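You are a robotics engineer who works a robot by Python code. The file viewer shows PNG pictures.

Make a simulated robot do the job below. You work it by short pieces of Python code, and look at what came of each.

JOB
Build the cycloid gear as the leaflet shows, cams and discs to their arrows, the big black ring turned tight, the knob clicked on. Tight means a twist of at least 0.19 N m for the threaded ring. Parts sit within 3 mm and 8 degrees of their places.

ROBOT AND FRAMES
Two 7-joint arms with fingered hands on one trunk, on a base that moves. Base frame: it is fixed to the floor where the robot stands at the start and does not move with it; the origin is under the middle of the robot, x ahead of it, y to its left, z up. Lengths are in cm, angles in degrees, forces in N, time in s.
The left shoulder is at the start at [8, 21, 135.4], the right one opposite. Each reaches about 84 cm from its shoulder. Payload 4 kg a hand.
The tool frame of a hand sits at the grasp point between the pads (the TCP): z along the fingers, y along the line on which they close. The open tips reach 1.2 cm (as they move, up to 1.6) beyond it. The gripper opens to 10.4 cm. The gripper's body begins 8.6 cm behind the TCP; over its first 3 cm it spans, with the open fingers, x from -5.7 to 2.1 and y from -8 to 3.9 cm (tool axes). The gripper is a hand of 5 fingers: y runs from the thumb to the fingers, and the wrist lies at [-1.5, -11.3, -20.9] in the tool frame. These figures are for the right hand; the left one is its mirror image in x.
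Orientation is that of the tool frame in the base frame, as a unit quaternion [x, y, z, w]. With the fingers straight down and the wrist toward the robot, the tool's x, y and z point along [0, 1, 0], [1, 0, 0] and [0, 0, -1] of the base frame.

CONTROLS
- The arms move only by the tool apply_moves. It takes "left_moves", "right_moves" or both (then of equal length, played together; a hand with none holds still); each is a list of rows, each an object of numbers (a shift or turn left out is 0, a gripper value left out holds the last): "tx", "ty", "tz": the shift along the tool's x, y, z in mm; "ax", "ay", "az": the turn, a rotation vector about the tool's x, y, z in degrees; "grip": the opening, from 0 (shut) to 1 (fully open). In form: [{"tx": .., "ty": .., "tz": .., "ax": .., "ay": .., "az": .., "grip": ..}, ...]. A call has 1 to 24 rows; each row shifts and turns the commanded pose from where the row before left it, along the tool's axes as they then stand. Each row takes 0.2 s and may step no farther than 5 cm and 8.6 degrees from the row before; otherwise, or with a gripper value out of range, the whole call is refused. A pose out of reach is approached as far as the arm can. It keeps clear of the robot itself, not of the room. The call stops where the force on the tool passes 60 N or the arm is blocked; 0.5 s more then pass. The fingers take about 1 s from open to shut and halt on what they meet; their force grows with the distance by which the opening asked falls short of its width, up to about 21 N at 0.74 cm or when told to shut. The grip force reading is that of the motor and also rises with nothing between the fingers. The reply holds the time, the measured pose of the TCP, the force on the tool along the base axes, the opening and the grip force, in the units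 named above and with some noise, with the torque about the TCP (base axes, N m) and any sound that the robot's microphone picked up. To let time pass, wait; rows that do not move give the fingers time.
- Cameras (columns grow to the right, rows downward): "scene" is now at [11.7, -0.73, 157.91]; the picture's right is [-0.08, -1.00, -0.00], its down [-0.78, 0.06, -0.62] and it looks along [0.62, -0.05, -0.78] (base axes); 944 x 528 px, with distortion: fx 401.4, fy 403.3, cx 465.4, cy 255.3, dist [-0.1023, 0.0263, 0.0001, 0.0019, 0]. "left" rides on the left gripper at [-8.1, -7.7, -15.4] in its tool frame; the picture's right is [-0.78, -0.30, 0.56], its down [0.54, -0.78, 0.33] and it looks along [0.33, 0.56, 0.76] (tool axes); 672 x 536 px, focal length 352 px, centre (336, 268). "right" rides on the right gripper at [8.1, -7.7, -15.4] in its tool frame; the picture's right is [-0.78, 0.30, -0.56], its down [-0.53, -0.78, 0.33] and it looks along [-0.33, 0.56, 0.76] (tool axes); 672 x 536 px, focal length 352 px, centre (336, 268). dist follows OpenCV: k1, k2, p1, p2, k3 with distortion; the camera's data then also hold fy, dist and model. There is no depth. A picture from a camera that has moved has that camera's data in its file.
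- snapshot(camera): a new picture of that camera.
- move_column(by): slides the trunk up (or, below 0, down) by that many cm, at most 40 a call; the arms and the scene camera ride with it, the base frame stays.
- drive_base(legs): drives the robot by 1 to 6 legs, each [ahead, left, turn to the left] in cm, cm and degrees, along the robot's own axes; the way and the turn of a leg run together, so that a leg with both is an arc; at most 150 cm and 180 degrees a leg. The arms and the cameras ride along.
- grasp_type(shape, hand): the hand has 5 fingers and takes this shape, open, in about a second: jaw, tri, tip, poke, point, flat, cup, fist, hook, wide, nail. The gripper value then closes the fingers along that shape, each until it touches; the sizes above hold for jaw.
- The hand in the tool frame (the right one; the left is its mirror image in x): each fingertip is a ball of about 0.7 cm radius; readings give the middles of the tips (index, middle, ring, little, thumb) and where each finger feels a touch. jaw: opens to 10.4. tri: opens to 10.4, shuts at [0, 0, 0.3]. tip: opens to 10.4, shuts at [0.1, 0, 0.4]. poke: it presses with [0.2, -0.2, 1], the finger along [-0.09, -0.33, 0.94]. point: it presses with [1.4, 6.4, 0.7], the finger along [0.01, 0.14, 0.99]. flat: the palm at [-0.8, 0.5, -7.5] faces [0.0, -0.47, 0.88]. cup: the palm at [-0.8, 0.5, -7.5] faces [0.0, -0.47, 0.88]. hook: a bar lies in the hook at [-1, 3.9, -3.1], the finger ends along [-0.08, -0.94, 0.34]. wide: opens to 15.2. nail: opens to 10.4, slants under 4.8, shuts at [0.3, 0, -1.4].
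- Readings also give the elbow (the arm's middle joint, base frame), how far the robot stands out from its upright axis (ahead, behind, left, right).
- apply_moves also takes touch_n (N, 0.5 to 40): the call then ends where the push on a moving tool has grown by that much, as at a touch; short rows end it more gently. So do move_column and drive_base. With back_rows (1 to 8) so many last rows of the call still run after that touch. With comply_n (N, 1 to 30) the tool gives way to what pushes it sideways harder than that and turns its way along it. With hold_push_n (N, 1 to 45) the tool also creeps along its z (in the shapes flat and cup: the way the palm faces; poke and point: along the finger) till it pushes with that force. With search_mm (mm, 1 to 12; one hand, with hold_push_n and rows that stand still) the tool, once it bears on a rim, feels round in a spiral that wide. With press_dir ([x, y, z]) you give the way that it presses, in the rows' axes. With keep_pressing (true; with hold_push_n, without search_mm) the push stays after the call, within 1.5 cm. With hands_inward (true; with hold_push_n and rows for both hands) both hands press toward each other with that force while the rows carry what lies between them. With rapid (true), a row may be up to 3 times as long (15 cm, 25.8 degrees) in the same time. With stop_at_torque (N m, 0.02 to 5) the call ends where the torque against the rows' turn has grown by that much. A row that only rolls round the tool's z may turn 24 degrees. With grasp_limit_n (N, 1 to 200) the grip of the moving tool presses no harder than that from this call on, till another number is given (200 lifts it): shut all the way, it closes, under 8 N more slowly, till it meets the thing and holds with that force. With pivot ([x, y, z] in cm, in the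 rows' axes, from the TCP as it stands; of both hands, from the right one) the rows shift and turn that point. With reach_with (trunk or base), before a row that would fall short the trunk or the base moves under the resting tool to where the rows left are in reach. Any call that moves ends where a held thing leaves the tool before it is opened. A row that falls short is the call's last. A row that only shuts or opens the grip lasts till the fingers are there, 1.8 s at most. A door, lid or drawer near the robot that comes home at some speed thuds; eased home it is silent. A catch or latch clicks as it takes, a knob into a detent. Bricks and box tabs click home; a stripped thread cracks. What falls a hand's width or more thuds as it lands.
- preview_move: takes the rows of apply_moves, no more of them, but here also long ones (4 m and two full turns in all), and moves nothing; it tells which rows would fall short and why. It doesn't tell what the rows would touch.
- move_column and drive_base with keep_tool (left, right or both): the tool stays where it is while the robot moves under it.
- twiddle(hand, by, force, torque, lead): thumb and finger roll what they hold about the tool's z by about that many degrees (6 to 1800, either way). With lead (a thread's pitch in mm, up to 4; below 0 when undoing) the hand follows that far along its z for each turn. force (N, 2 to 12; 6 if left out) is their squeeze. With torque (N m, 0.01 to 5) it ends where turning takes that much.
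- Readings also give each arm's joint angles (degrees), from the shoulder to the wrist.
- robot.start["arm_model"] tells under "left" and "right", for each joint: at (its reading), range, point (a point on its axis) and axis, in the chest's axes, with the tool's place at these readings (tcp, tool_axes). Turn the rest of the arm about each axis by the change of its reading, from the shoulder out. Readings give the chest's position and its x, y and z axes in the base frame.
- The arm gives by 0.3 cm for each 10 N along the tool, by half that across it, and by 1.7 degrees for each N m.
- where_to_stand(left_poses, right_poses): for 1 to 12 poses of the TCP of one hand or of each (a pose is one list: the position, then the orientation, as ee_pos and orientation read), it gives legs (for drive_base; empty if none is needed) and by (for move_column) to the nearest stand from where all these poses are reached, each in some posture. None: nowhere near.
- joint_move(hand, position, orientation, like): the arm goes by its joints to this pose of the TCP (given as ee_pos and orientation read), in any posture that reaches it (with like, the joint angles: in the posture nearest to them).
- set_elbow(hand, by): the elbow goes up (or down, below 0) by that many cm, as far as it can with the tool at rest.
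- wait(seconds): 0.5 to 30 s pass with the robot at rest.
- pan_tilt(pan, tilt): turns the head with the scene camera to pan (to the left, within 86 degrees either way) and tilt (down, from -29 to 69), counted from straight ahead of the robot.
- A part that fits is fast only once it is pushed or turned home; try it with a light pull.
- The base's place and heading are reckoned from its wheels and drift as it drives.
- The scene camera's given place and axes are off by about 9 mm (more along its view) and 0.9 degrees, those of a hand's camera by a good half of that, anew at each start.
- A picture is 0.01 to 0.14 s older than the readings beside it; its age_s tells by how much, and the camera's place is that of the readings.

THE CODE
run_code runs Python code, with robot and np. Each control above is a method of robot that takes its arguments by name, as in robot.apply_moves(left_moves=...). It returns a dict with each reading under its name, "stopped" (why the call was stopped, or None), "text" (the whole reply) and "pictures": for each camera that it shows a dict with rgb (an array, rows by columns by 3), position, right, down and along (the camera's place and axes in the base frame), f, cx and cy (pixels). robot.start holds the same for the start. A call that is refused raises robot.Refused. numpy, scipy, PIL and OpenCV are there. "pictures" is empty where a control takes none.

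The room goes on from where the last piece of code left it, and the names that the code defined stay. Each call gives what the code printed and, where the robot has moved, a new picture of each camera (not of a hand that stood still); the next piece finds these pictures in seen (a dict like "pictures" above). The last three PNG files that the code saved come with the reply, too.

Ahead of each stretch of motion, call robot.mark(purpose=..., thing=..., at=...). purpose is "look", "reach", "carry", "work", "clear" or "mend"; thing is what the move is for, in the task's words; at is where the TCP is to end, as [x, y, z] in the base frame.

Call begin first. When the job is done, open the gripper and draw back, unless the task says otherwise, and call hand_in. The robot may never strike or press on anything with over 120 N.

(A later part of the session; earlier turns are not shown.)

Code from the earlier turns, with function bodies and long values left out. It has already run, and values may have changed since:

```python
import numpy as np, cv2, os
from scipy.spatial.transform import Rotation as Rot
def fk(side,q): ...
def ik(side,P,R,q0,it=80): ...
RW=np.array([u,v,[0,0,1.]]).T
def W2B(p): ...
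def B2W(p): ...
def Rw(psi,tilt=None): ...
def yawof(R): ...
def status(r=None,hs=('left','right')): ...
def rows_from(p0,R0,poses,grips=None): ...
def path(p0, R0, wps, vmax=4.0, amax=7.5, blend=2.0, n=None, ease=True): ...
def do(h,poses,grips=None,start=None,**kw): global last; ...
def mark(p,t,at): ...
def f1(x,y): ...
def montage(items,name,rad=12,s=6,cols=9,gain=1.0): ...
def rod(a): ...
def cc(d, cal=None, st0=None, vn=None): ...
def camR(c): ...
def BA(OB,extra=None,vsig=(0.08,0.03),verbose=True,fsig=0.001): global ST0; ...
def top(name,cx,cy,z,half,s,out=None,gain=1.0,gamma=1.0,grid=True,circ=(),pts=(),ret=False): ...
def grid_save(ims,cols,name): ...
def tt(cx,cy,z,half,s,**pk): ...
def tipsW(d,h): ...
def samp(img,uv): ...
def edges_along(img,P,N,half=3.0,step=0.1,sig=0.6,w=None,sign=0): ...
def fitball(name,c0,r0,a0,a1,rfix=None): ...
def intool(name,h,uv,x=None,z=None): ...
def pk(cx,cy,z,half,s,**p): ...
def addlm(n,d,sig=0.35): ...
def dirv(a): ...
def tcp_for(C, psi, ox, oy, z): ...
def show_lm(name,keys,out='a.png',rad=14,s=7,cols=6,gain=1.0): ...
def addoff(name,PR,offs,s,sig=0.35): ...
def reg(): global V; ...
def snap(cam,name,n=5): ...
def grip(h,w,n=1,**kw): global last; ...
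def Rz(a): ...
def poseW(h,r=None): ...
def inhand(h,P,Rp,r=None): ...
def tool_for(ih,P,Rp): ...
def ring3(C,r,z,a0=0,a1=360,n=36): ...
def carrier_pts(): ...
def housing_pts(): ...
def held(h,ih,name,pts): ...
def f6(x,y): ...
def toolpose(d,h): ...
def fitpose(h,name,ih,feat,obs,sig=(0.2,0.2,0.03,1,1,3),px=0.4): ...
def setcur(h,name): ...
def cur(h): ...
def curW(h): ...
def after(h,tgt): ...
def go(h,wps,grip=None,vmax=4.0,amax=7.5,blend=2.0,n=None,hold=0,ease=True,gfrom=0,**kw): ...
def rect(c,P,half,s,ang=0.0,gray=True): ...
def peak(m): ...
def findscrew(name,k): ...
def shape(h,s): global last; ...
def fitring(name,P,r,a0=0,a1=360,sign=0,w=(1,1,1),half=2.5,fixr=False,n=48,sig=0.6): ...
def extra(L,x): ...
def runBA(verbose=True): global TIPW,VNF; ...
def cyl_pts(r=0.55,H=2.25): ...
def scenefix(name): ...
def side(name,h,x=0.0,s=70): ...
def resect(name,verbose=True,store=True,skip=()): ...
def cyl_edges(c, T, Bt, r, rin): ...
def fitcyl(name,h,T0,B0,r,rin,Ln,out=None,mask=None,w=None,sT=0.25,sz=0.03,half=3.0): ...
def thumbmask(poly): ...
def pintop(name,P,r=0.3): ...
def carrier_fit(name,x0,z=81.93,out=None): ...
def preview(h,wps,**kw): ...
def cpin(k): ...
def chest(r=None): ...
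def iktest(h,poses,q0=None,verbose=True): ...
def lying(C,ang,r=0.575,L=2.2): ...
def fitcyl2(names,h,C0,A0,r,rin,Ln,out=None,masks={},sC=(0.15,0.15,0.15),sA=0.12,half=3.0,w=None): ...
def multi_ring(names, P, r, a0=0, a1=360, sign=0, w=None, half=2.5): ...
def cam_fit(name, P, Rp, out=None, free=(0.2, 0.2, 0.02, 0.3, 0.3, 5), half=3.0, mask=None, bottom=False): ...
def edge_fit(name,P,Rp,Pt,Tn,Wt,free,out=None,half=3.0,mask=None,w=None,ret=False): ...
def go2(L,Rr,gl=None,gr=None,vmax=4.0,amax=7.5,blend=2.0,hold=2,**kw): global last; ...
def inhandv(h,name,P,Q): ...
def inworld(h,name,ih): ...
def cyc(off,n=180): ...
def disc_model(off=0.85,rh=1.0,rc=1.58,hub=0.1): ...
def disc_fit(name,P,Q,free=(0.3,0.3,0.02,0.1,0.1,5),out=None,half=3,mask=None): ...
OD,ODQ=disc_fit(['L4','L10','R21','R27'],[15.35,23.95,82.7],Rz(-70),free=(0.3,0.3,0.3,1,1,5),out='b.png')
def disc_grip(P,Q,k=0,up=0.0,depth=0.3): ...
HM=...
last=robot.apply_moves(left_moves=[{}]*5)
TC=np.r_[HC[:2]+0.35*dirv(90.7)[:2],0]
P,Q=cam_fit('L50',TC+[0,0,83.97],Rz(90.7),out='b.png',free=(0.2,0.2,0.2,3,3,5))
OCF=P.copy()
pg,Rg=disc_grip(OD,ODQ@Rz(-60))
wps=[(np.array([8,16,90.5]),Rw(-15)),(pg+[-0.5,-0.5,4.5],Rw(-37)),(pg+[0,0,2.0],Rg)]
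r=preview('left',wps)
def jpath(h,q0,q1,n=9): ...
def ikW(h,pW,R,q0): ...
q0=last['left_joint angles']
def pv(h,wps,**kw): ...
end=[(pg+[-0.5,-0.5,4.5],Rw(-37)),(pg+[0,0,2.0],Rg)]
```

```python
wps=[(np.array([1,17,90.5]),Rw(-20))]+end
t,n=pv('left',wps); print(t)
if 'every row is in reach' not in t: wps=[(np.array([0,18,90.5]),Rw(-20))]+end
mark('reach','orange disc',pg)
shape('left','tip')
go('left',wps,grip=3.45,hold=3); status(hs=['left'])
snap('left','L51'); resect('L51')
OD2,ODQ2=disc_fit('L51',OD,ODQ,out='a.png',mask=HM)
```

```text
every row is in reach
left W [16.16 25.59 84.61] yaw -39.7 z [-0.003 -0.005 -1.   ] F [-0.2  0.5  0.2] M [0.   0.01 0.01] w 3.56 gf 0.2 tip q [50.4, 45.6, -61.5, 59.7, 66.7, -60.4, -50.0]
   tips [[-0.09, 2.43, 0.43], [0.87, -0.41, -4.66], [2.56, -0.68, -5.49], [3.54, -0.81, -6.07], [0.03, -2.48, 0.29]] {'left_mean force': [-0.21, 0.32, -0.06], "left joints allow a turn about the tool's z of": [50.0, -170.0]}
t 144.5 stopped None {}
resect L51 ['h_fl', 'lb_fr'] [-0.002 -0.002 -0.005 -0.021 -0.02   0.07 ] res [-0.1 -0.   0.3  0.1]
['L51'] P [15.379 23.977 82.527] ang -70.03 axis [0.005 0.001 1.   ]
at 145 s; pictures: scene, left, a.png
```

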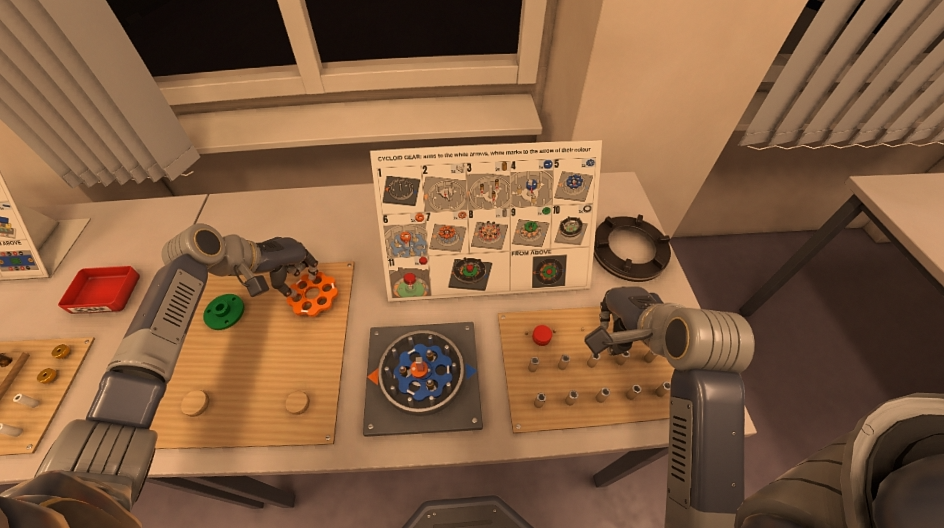

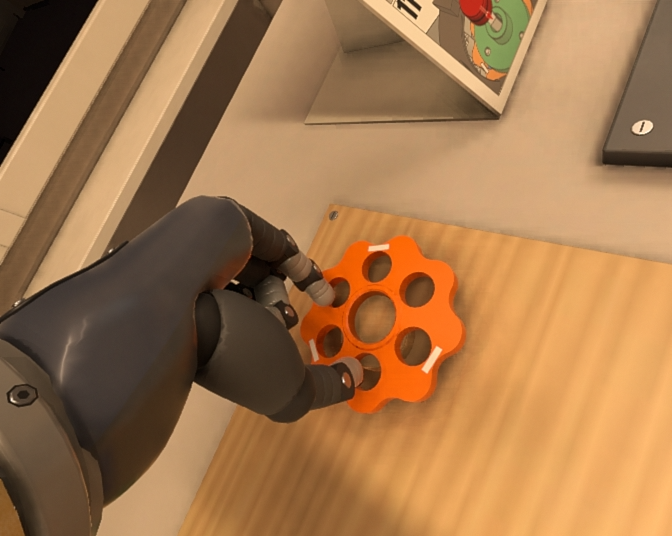

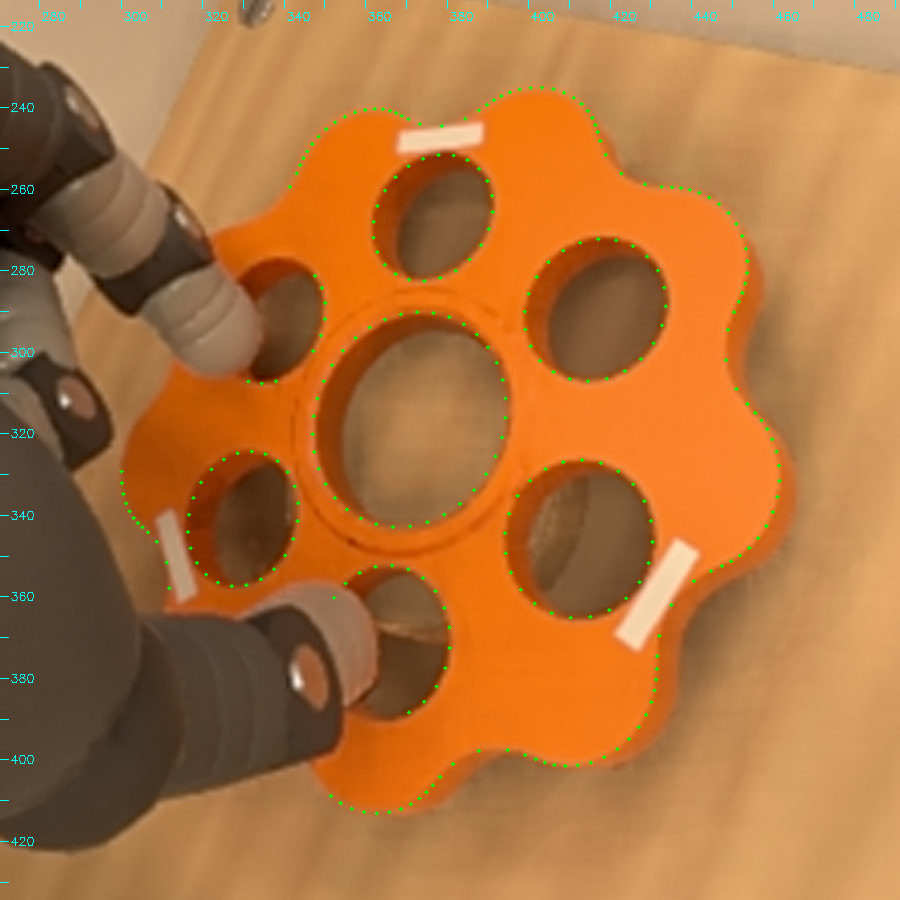

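```python
pg,Rg=disc_grip(OD2,ODQ2@Rz(-60)); print(pg, toolpose('L51','left')[0])
Rgw=RW.T@Rg
tb=pg+Rgw@[0.03,-2.48,0.29]; tn=pg+Rgw@[-0.4,-2.8,1.23]; ib=pg+Rgw@[-0.09,2.43,0.43]
holes=[OD2+ODQ2@Rz(60*k)@[3.1,0,0] for k in range(6)]
top('L51',15.4,24.1,81.73,5,90,'a.png',gamma=0.6,circ=[(h[0],h[1],1.015) for h in holes]+[(tb[0],tb[1],0.7),(ib[0],ib[1],0.7)],pts=[tn[:2]]);
```

```text
[16.415 25.132 82.592] [16.119 25.549 84.686]
at 145 s; pictures: a.png
```

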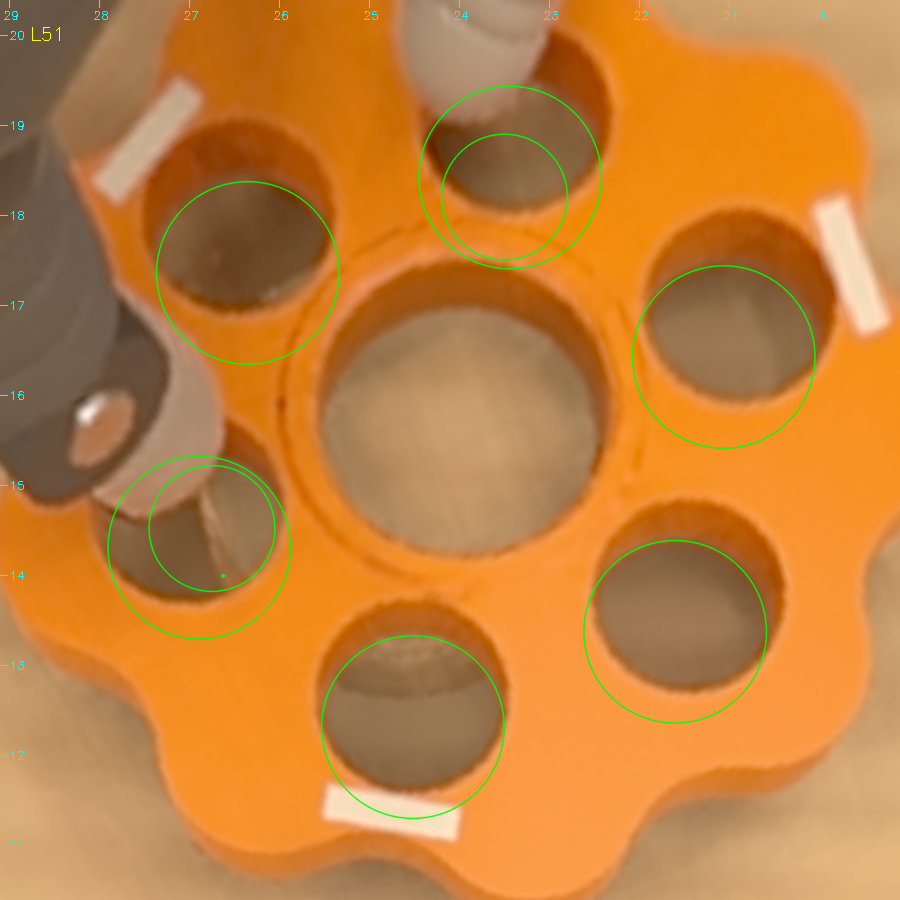

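```python
setcur('left','L51')
d70=dirv(70)
p1=pg+0.05*d70; 
go('left',[(np.r_[p1[:2],83.9],Rg)],n=2,hold=1)
go('left',[(np.r_[p1[:2],83.08],Rg)],n=3,touch_n=2.5); status(hs=['left'])
snap('left','L52'); resect('L52')
OD3,ODQ3=disc_fit('L52',OD2,ODQ2,out='a.png',mask=HM,free=(0.3,0.3,0.05,1,1,5))
print(toolpose('L52','left')[0]-disc_grip(OD3,ODQ3@Rz(-60))[0])
```

```text
left W [16.38 25.21 83.02] yaw -39.8 z [-0.003 -0.005 -1.   ] F [-0.3  0.5  0.1] M [-0.02  0.01  0.  ] w 3.56 gf 0.1 tip q [48.9, 44.9, -61.0, 56.9, 67.0, -58.5, -51.8]
   tips [[-0.09, 2.43, 0.43], [0.87, -0.41, -4.66], [2.56, -0.68, -5.49], [3.54, -0.81, -6.07], [0.03, -2.48, 0.29]] {"left joints allow a turn about the tool's z of": [50.0, -160.0]}
t 146.3 stopped None {}
resect L52 ['h_fl', 'lb_fr'] [ 0.     0.006 -0.009  0.012 -0.045 -0.035] res [-0.  -0.1  0.1  0.4]
['L52'] P [15.397 23.942 82.503] ang -69.89 axis [-0.    -0.009  1.   ]
[-0.065  0.105  0.55 ]
at 146 s; pictures: scene, left, a.png
```

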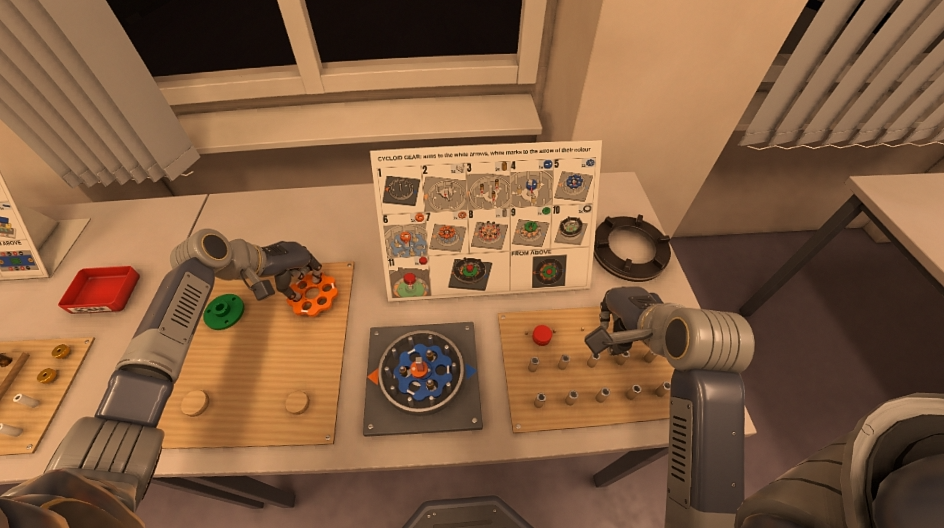

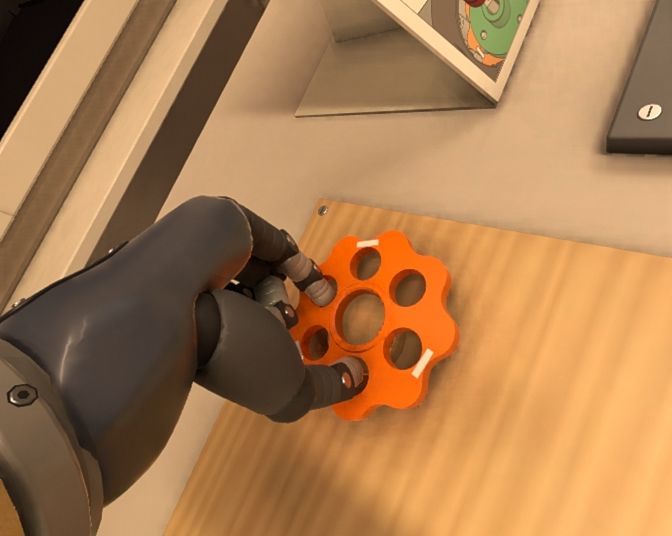

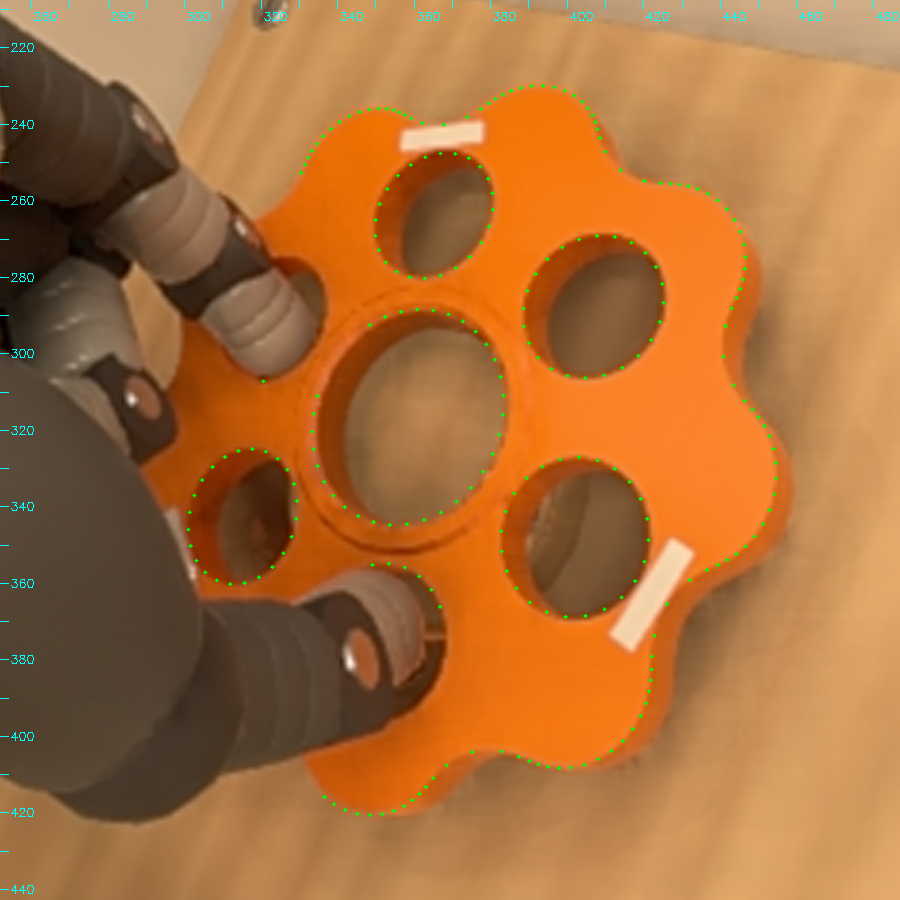

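```python
p0,R0=curW('left'); print(p0)
d68=dirv(66)
go('left',[(np.r_[(p0+0.7*d68)[:2],83.04],Rg),(np.r_[(p0+1.15*d68)[:2],82.92],Rg),(np.r_[(p0+1.05*d68)[:2],82.58],Rg)],n=7,blend=0.2,touch_n=3); status(hs=['left'])
snap('left','L53'); resect('L53')
OD4,ODQ4=disc_fit('L53',OD3+0.9*d68,ODQ3,out='a.png',mask=HM,free=(0.3,0.3,0.05,1,1,5),half=5)
print(toolpose('L53','left')[0]-disc_grip(OD4,ODQ4@Rz(-60))[0])
```

```text
[16.432 25.179 83.08 ]
left W [16.8  26.15 82.85] yaw -39.9 z [-0.003 -0.005 -1.   ] F [-0.  -0.4  0.1] M [-0.01 -0.02  0.02] w 3.59 gf 0.1 tip q [47.9, 45.8, -59.9, 53.6, 68.5, -58.3, -54.5]
   tips [[-0.09, 2.43, 0.43], [0.87, -0.41, -4.66], [2.56, -0.68, -5.49], [3.54, -0.81, -6.07], [0.03, -2.48, 0.29]] {"left joints allow a turn about the tool's z of": [40.0, -160.0]}
t 148.1 stopped None {}
resect L53 ['lb_fr'] [-0.001  0.001  0.     0.011  0.01   0.002] res [0. 0.]
['L53'] P [15.662 24.815 82.524] ang -70.08 axis [-0.003 -0.008  1.   ]
[0.026 0.269 0.164]
at 148 s; pictures: scene, left, a.png
```

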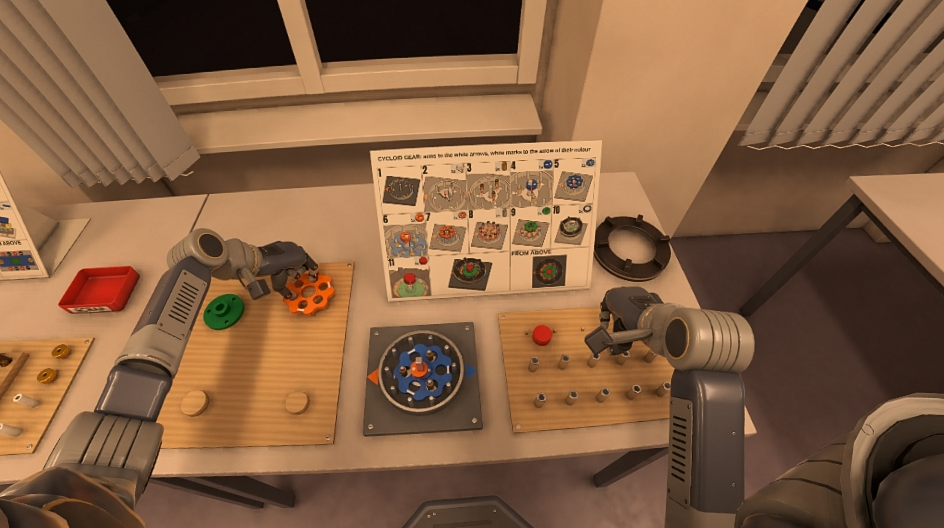

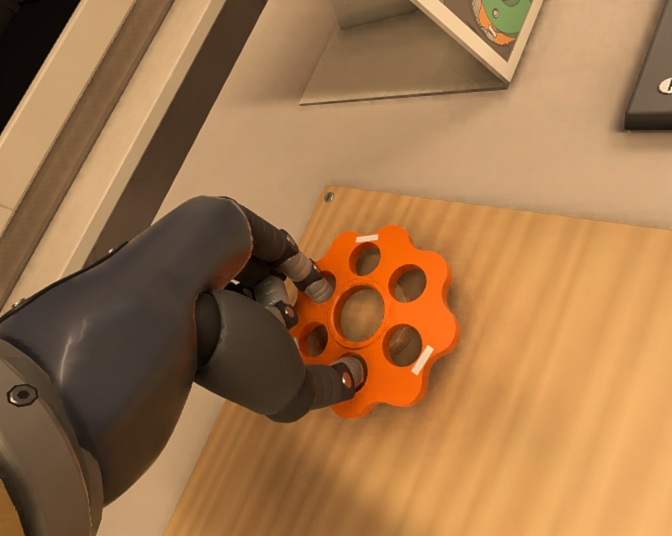

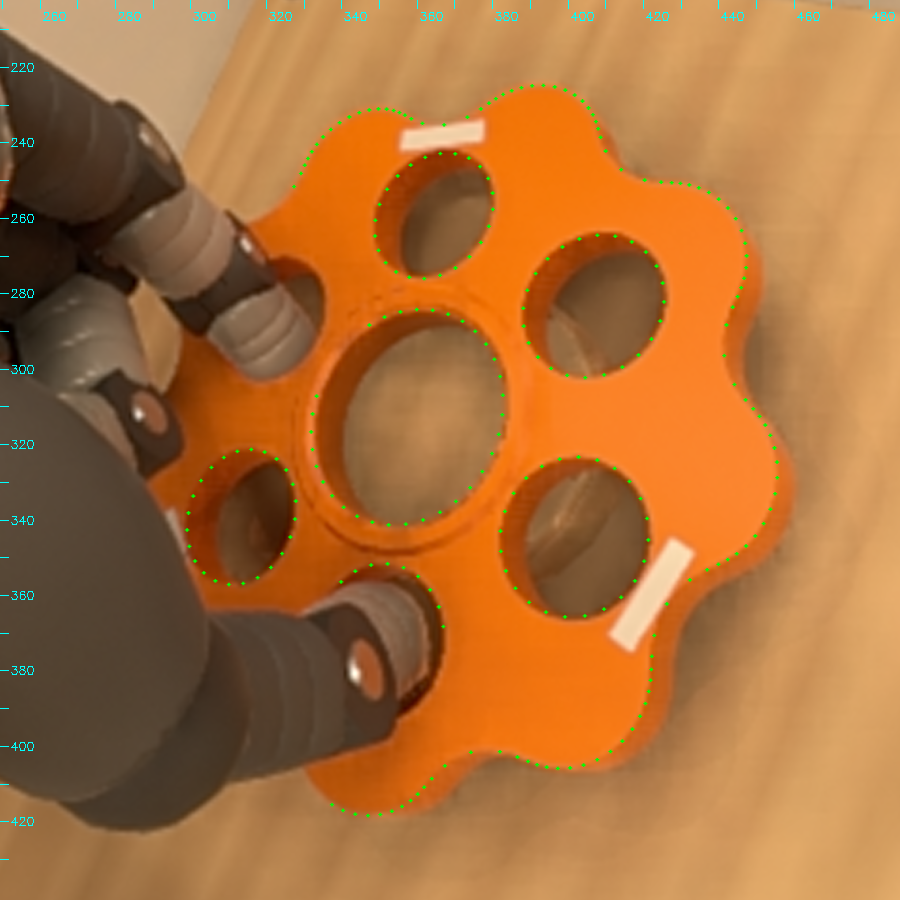

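```python
p0,R0=curW('left'); print(p0)
go('left',[(p0+[-0.02,-0.15,-0.08],RW@R0)],n=1,ease=False,hold=1); status(hs=['left'])
grip('left',0,n=2,grasp_limit_n=6); status(hs=['left'])
grip('left',0,n=2,grasp_limit_n=14); status(hs=['left'])
snap('left','L54'); resect('L54')
OD5,ODQ5=disc_fit('L54',OD4,ODQ4,out='a.png',mask=HM,free=(0.3,0.3,0.1,2,2,5),half=4)
print(toolpose('L54','left')[0]-disc_grip(OD5,ODQ5@Rz(-60))[0])
```

```text
[16.859 26.138 82.58 ]
left W [16.79 26.06 82.69] yaw -39.9 z [-0.005 -0.006 -1.   ] F [-0.4  0.3  0.3] M [-0.04  0.   -0.01] w 3.59 gf 0.0 tip q [47.8, 45.7, -60.0, 53.7, 68.4, -58.1, -54.4]
   tips [[-0.09, 2.43, 0.43], [0.87, -0.41, -4.66], [2.56, -0.68, -5.49], [3.54, -0.81, -6.07], [0.03, -2.48, 0.29]] {"left joints allow a turn about the tool's z of": [40.0, -160.0]}
t 148.6 stopped None {}
left W [16.78 26.05 82.67] yaw -39.9 z [-0.005 -0.006 -1.   ] F [-0.1  0.7  0. ] M [ 0.    0.04 -0.01] w 3.09 gf 6.0 tip q [47.8, 45.6, -60.0, 53.7, 68.4, -58.1, -54.4]
   tips [[0.0, 2.05, 0.39], [0.87, -0.42, -5.51], [2.52, -0.69, -6.21], [3.58, -0.82, -6.78], [0.02, -2.22, 0.33]] {'left_mean force': [-0.26, -0.14, 0.17], 'left_touch': [[0.17, 1.65, 0.45], None, None, None, [0.07, -1.68, 0.3]], "left joints allow a turn about the tool's z of": [40.0, -160.0]}
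t 149.9 stopped None {}
left W [16.79 26.05 82.67] yaw -39.9 z [-0.005 -0.006 -1.   ] F [-0.2  0.2  0.2] M [-0.02 -0.03 -0.02] w 2.77 gf 13.2 tip q [47.8, 45.6, -60.0, 53.7, 68.4, -58.1, -54.4]
   tips [[0.0, 2.05, 0.39], [0.78, -0.18, -5.88], [2.48, -0.45, -6.5], [3.64, -0.5, -7.1], [-0.01, -2.09, 0.29]] {'left_mean force': [0.13, 0.07, 0.14], 'left_touch': [[0.07, 1.63, 0.42], None, None, None, [0.11, -1.6, 0.38]], "left joints allow a turn about the tool's z of": [40.0, -160.0]}
t 150.7 stopped None {}
resect L54 ['lb_fr'] [-0.005  0.002  0.     0.013  0.037  0.008] res [0.1 0.2]
['L54'] P [15.84  24.834 82.544] ang -70.03 axis [ 0.    -0.004  1.   ]
[-0.157  0.076  0.035]
at 151 s; pictures: scene, left, a.png
```

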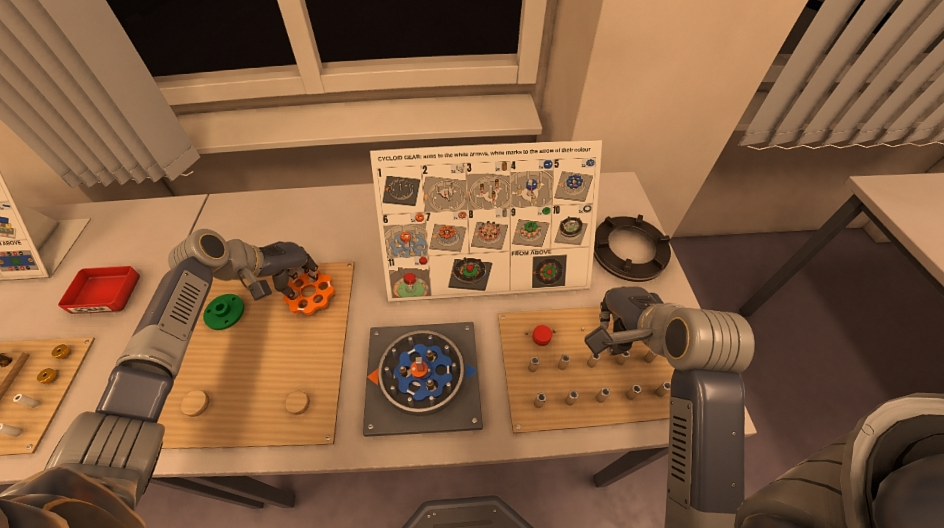

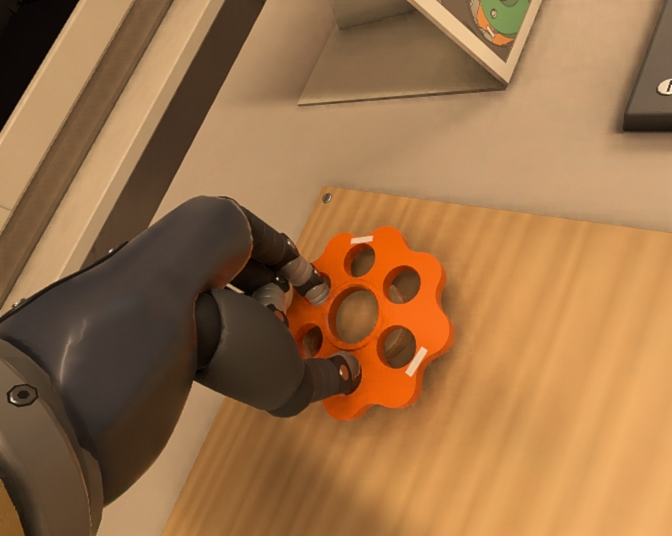

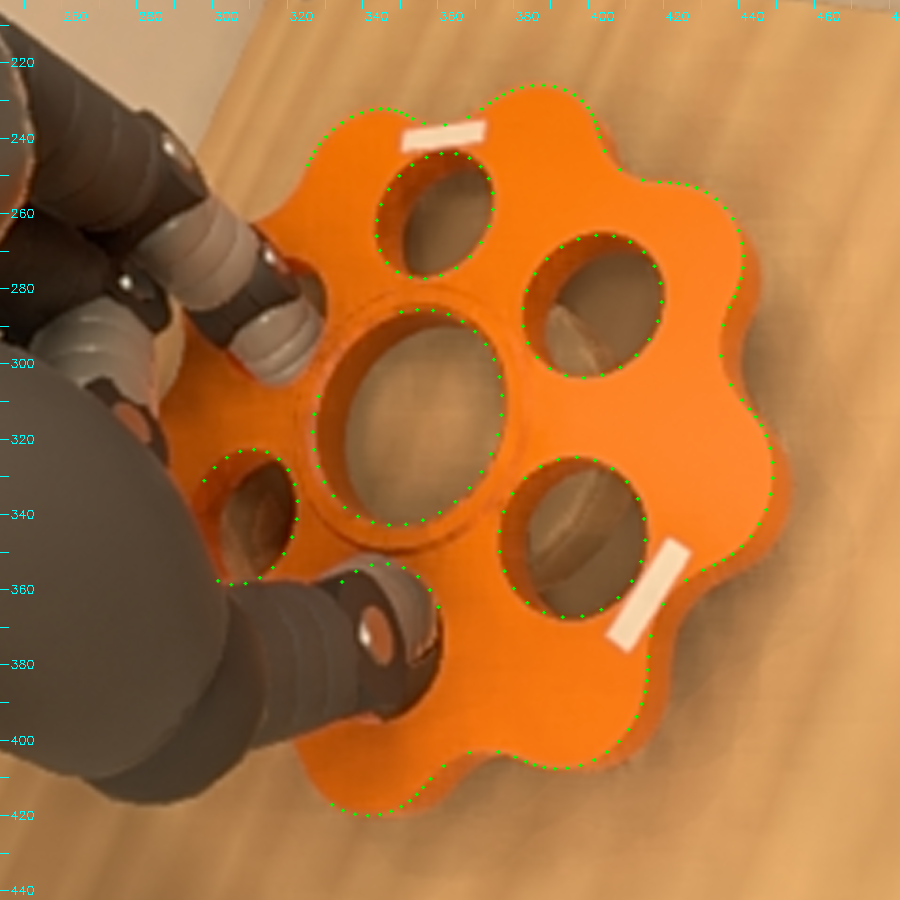

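```python
IHD=inhandv('left','L54',OD5,ODQ5@Rz(120))
def droop(ih,deg,piv=(0,0,0.35)):
    D=rod([0,deg,0]) if abs(rod([0,90,0])[0,2]-1)<1e-6 else Rot.from_rotvec([0,np.radians(deg),0]).as_matrix()
    piv=np.array(piv); return piv+D@(ih[0]-piv),D@ih[1]
IHd=droop(IHD,9); print(IHD[0],IHd[0])
setcur('left','L54'); p0,R0=curW('left')
TD=np.r_[OCF[:2],0]; TD=np.r_[(0.5*(OCF[:2]+TC[:2])),0]
pT,RT=tool_for(IHd,TD+[0,0,89.2],Rz(90.7)); print(pT,yawof(RT),(RW.T@RT)[:,2])
Rm=Rot.from_matrix([RW@R0,RT]).mean().as_matrix()
wps=[(p0+[-0.2,-0.2,3.5],RW@R0),(np.array([8,16,90.5]),Rm),(pT+[1,1.5,1.2],RT),(pT,RT)]
t,n=pv('left',wps); print(t,n)
mark('carry','orange disc',tool_for(IHd,TD+[0,0,83.75],Rz(90.7))[0])
if 'every row is in reach' in t:
    go('left',wps,hold=3,vmax=3.2); status(hs=['left'])
    snap('left','L55'); resect('L55')
    P,Q=inworld('left','L55',IHd)
    P,Q=disc_fit('L55',P,Q,out='a.png',mask=HM,free=(0.3,0.3,0.3,6,6,5),half=6)
    P,Q=disc_fit('L55',P,Q,out='a.png',mask=HM,free=(0.3,0.3,0.3,6,6,5),half=3)
```

```text
[-1.507  0.112  0.117] [-1.525  0.112  0.355]
[-2.449  3.343 89.3  ] 0.9596462451635963 [ 0.005 -0.164 -0.986]
every row is in reach 10
left W [-2.28  3.32 89.21] yaw 0.6 z [ 0.006 -0.163 -0.987] F [-0.3 -0.  -0.6] M [ 0.06 -0.06  0.02] w 2.81 gf 14.7 tip q [42.1, -17.8, -55.7, 116.8, -12.3, -67.9, 10.6]
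   tips [[0.0, 2.05, 0.39], [0.78, -0.18, -5.88], [2.52, -0.43, -6.6], [3.64, -0.5, -7.1], [-0.01, -2.09, 0.29]] {'left_mean force': [-0.2, -0.06, -0.67], 'left_touch': [[0.08, 1.65, 0.42], None, None, None, [0.08, -1.65, 0.28]], "left joints allow a turn about the tool's z of": [240.0, -120.0]}
t 155.1 stopped None {}
resect L55 ['h_fr', 'h_nr', 'rb_fl'] [-0.008  0.004  0.016  0.034  0.1    0.136] res [ 0.   0.2 -0.1 -0.1  0.2  0.1]
['L55'] P [-2.131  1.76  89.056] ang 89.85 axis [0.013 0.028 1.   ]
['L55'] P [-2.132  1.759 89.06 ] ang 89.86 axis [0.013 0.027 1.   ]
at 155 s; pictures: scene, left, a.png
```

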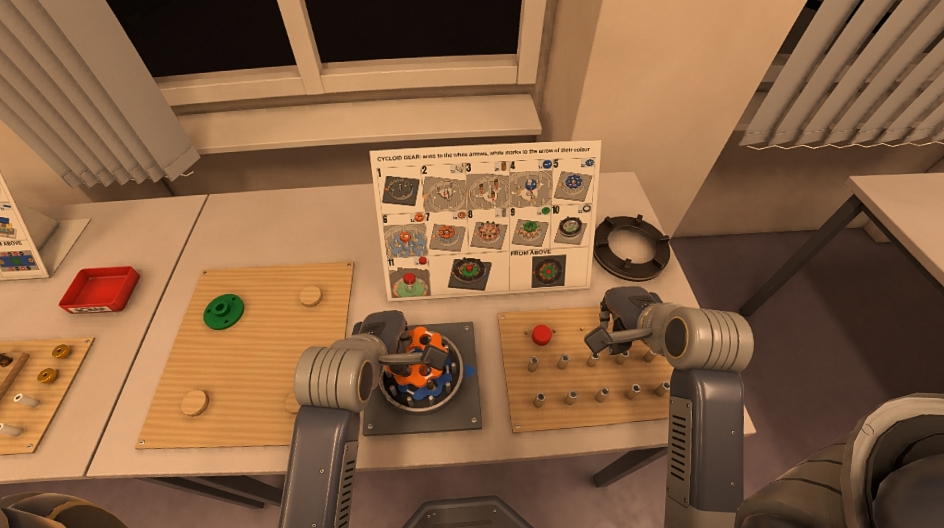

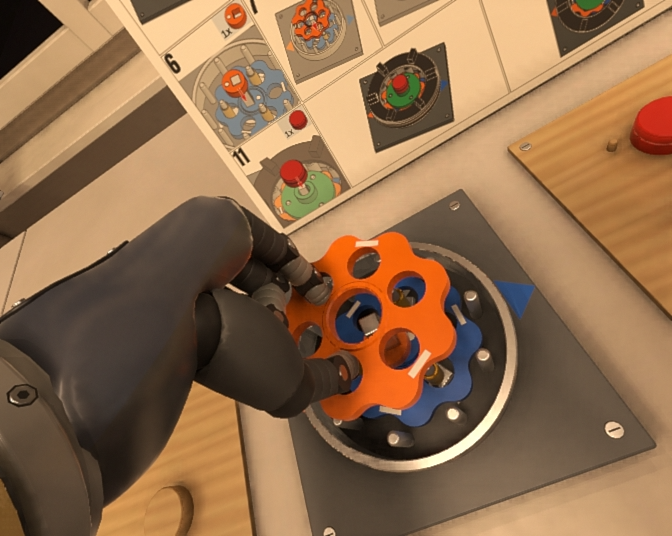

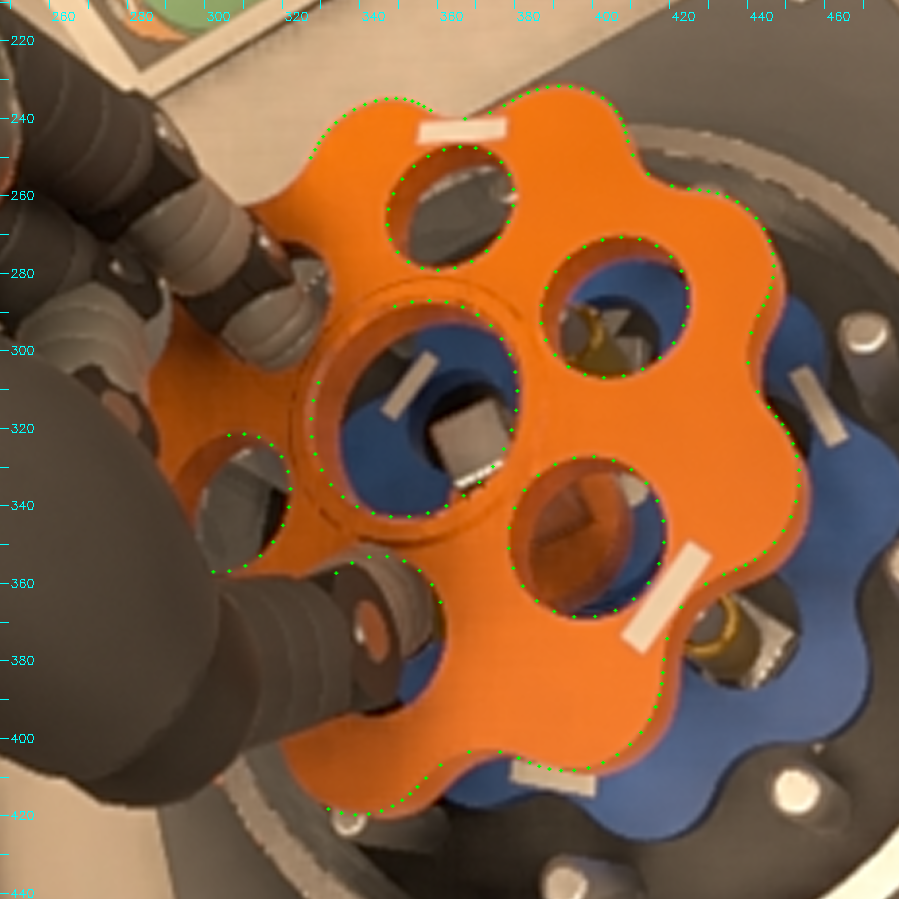

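```python
IHd=inhandv('left','L55',P,Q)
setcur('left','L55')
print(TD)
pA,RA=tool_for(IHd,TD+[0,-0.03,86.6],Rz(90.9)); pB,RB=tool_for(IHd,TD+[0,-0.03,85.3],Rz(90.9))
go('left',[(pA,RA)],n=4)
go('left',[(pB,RB)],n=4,touch_n=3,hold=1); status(hs=['left'])
snap('left','L56'); resect('L56')
P,Q=inworld('left','L56',IHd); print(P)
P,Q=disc_fit('L56',P,Q,out='a.png',mask=HM,free=(0.3,0.3,0.3,4,4,5),half=3); print(P-TD)
```

```text
[-2.31   1.783  0.   ]
left W [-2.59  3.12 85.37] yaw 2.1 z [ 0.025 -0.14  -0.99 ] F [-0.1  0.7 -1.4] M [-0.02 -0.   -0.03] w 2.81 gf 13.7 tip q [39.6, -22.5, -50.9, 111.7, -15.6, -57.9, 10.1]
   tips [[0.0, 2.05, 0.39], [0.78, -0.18, -5.88], [2.52, -0.43, -6.6], [3.64, -0.5, -7.1], [0.04, -2.06, 0.33]] {'left_touch': [[0.09, 1.69, 0.4], None, None, None, [0.12, -1.59, 0.3]], "left joints allow a turn about the tool's z of": [240.0, 0.0]}
t 157.5 stopped None {}
resect L56 ['h_fr', 'h_nr', 'rb_fl'] [ 0.003 -0.003  0.01  -0.045  0.018  0.116] res [-0.1  0.1 -0.1 -0.1  0.3 -0. ]
[-2.399  1.661 85.346]
['L56'] P [-2.387  1.662 85.332] ang 91.12 axis [-0.011 -0.007  1.   ]
[-0.077 -0.121 85.332]
at 158 s; pictures: scene, left, a.png
```

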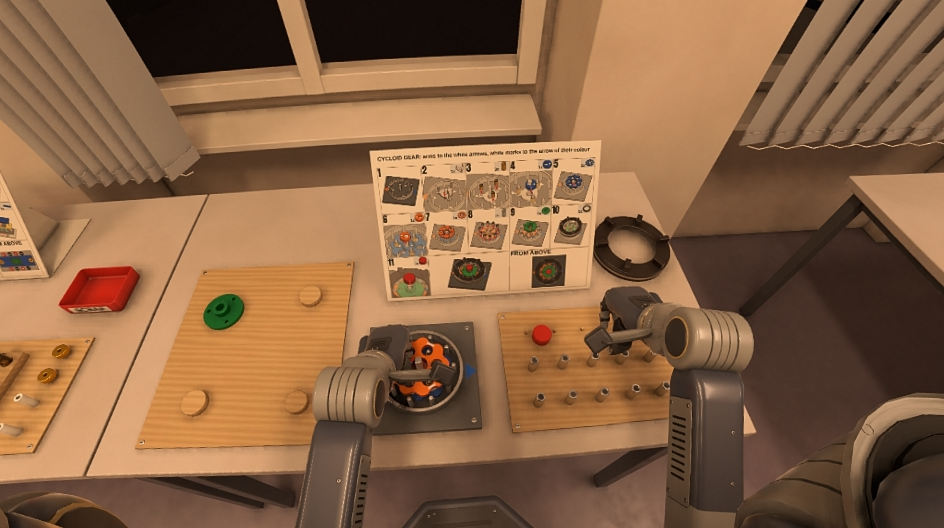

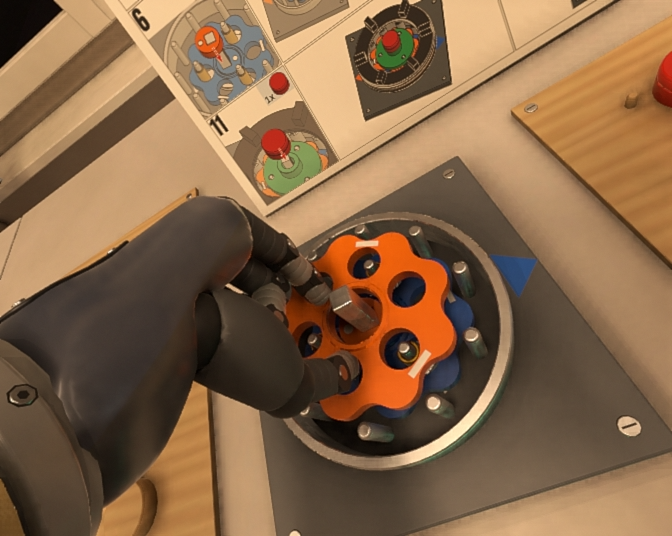

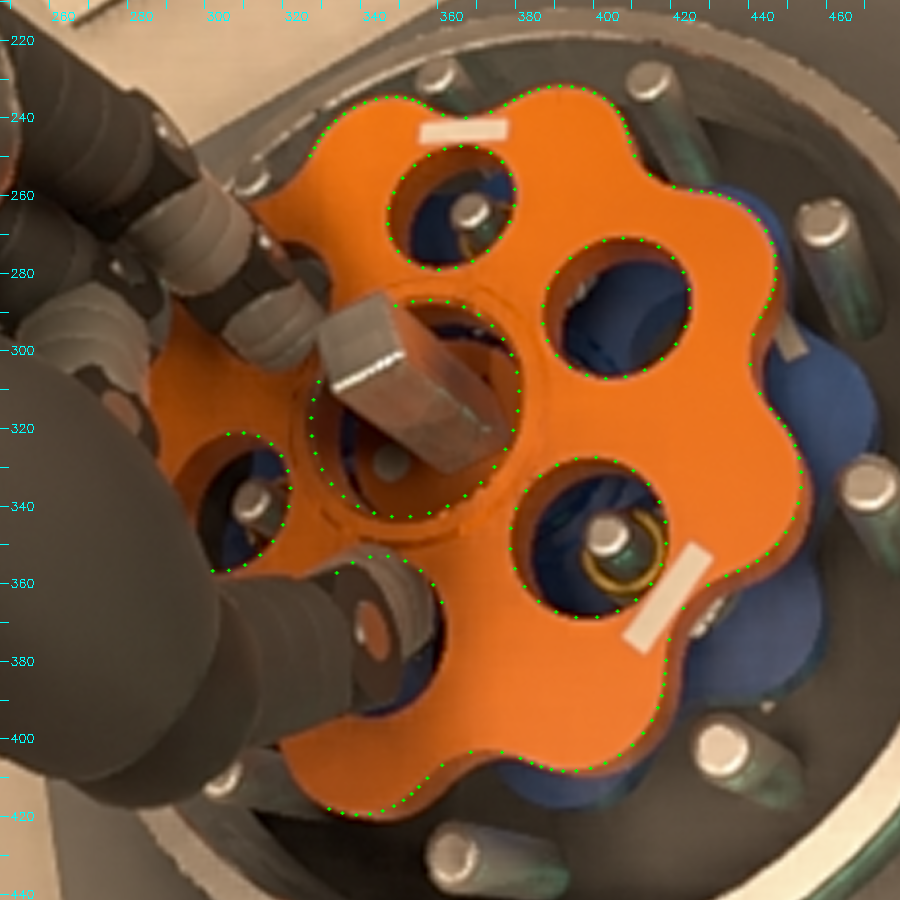

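```python
p0,R0=curW('left')
e=P-TD
w1=p0+[-e[0]*0.8,0.04,84.95-P[2]]
w2=p0+[-e[0]*0.8,0.09,84.8-P[2]]
w3=p0+[-e[0]*0.8,0.10,83.85-P[2]]
go('left',[(w1,RW@R0),(w2,RW@R0),(w3,RW@R0)],n=8,blend=0.1,touch_n=2.5); status(hs=['left'])
snap('left','L57'); resect('L57')
P,Q=inworld('left','L57',IHd); print(P)
P,Q=disc_fit('L57',P,Q,out='a.png',mask=HM,free=(0.3,0.3,0.3,4,4,5),half=3); print(P-TD)
```

```text
left W [-2.39  3.39 84.15] yaw 2.1 z [ 0.024 -0.138 -0.99 ] F [-0.7  0.6  0.5] M [ 0.03 -0.03 -0.01] w 2.82 gf 14.2 tip q [39.2, -22.8, -49.4, 109.5, -15.0, -55.2, 9.6]
   tips [[0.0, 2.05, 0.39], [0.78, -0.18, -5.88], [2.52, -0.43, -6.6], [3.64, -0.5, -7.1], [0.04, -2.06, 0.33]] {'left_touch': [[0.09, 1.68, 0.33], None, None, None, [0.16, -1.57, 0.32]], "left joints allow a turn about the tool's z of": [240.0, 0.0]}
t 159.8 stopped stopped in row 8 (left hand): the force on the tool changed by as much as was asked; the commanded pose now lies on the row's line, as far along as the tool got {'stopped in row 8 (left hand)': "the force on the tool changed by as much as was asked; the commanded pose now lies on the row's line, as far along as the tool got"}
resect L57 ['h_fr', 'h_nr', 'rb_fl'] [-0.01  -0.001 -0.004  0.047 -0.004  0.123] res [-0.1  0.2  0.  -0.2  0.1  0.1]
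[-2.31   1.735 84.045]
['L57'] P [-2.295  1.743 84.03 ] ang 90.91 axis [-0.007 -0.01   1.   ]
[ 0.016 -0.04  84.03 ]
at 160 s; pictures: scene, left, a.png
```

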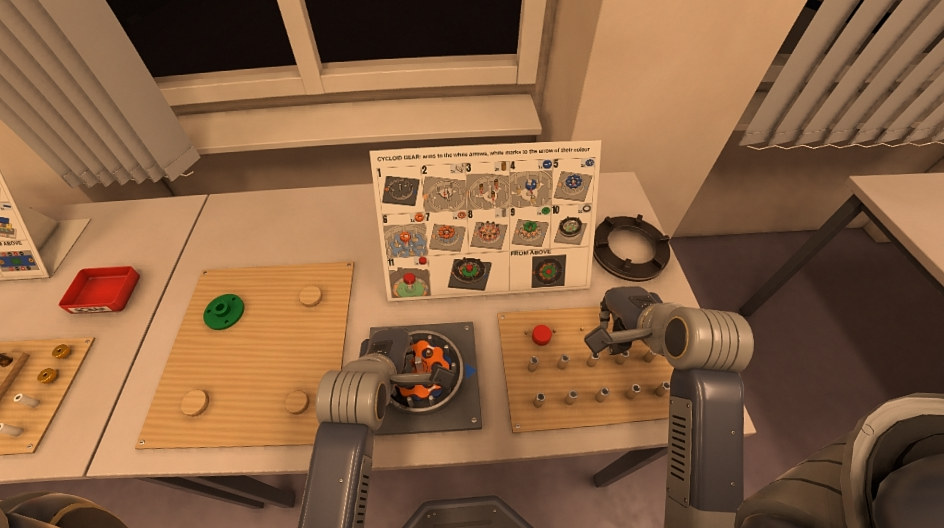

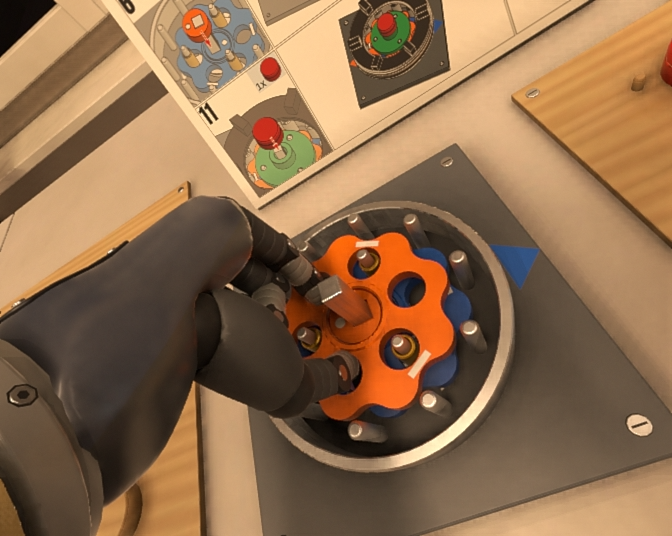

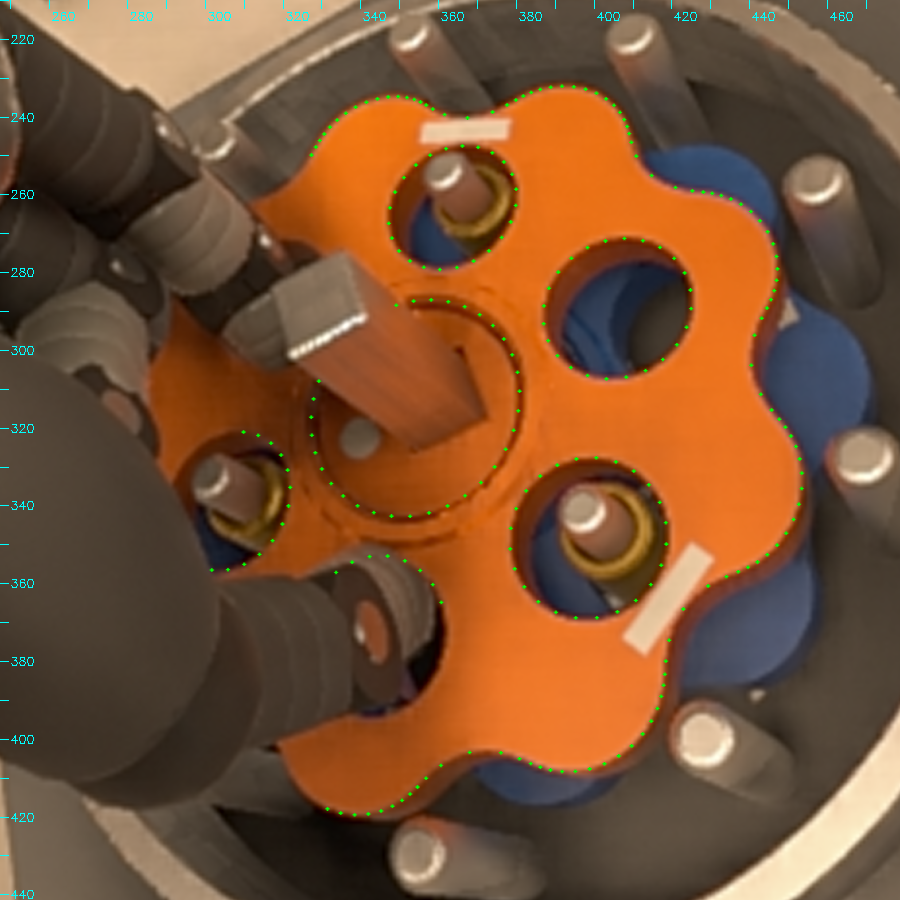

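```python
setcur('left','L57'); p0,R0=curW('left')
mark('clear','orange disc',p0+[0,1.0,7.5])
grip('left',3.35,n=1)
go('left',[(p0+[-0.02,0.15,2.2],RW@R0),(p0+[0,1.2,7.5],Rw(1,[0,4,0]))],hold=2,vmax=2.5); status(hs=['left'])
snap('left','L58'); resect('L58')
P,Q=disc_fit('L58',TD+[0,0,83.77],Rz(90.9),out='a.png',mask=HM,free=(0.2,0.2,0.2,2,2,3),half=3); print(P-TD)
```

```text
left W [-2.51  4.67 91.7 ] yaw 1.1 z [-0.     0.07  -0.998] F [0.6 0.7 0.1] M [-0.03  0.03  0.03] w 3.35 gf 0.1 tip q [42.0, -7.0, -71.4, 118.1, -25.8, -83.0, 21.3]
   tips [[0.0, 2.35, 0.32], [0.89, -0.4, -4.83], [2.46, -0.7, -5.57], [3.54, -0.78, -6.24], [-0.07, -2.39, 0.31]] {'left_mean force': [-0.46, -0.19, 0.08], "left joints allow a turn about the tool's z of": [250.0, -10.0]}
t 162.2 stopped None {}
resect L58 ['h_fr', 'h_nl', 'rb_fl'] [ 0.001  0.004 -0.015  0.053 -0.022  0.006] res [-0.1  0.1  0.2 -0.  -0.  -0.1]
['L58'] P [-2.287  1.839 83.728] ang 91.00 axis [-0.     0.002  1.   ]
[ 0.024  0.056 83.728]
at 162 s; pictures: scene, left, a.png
```

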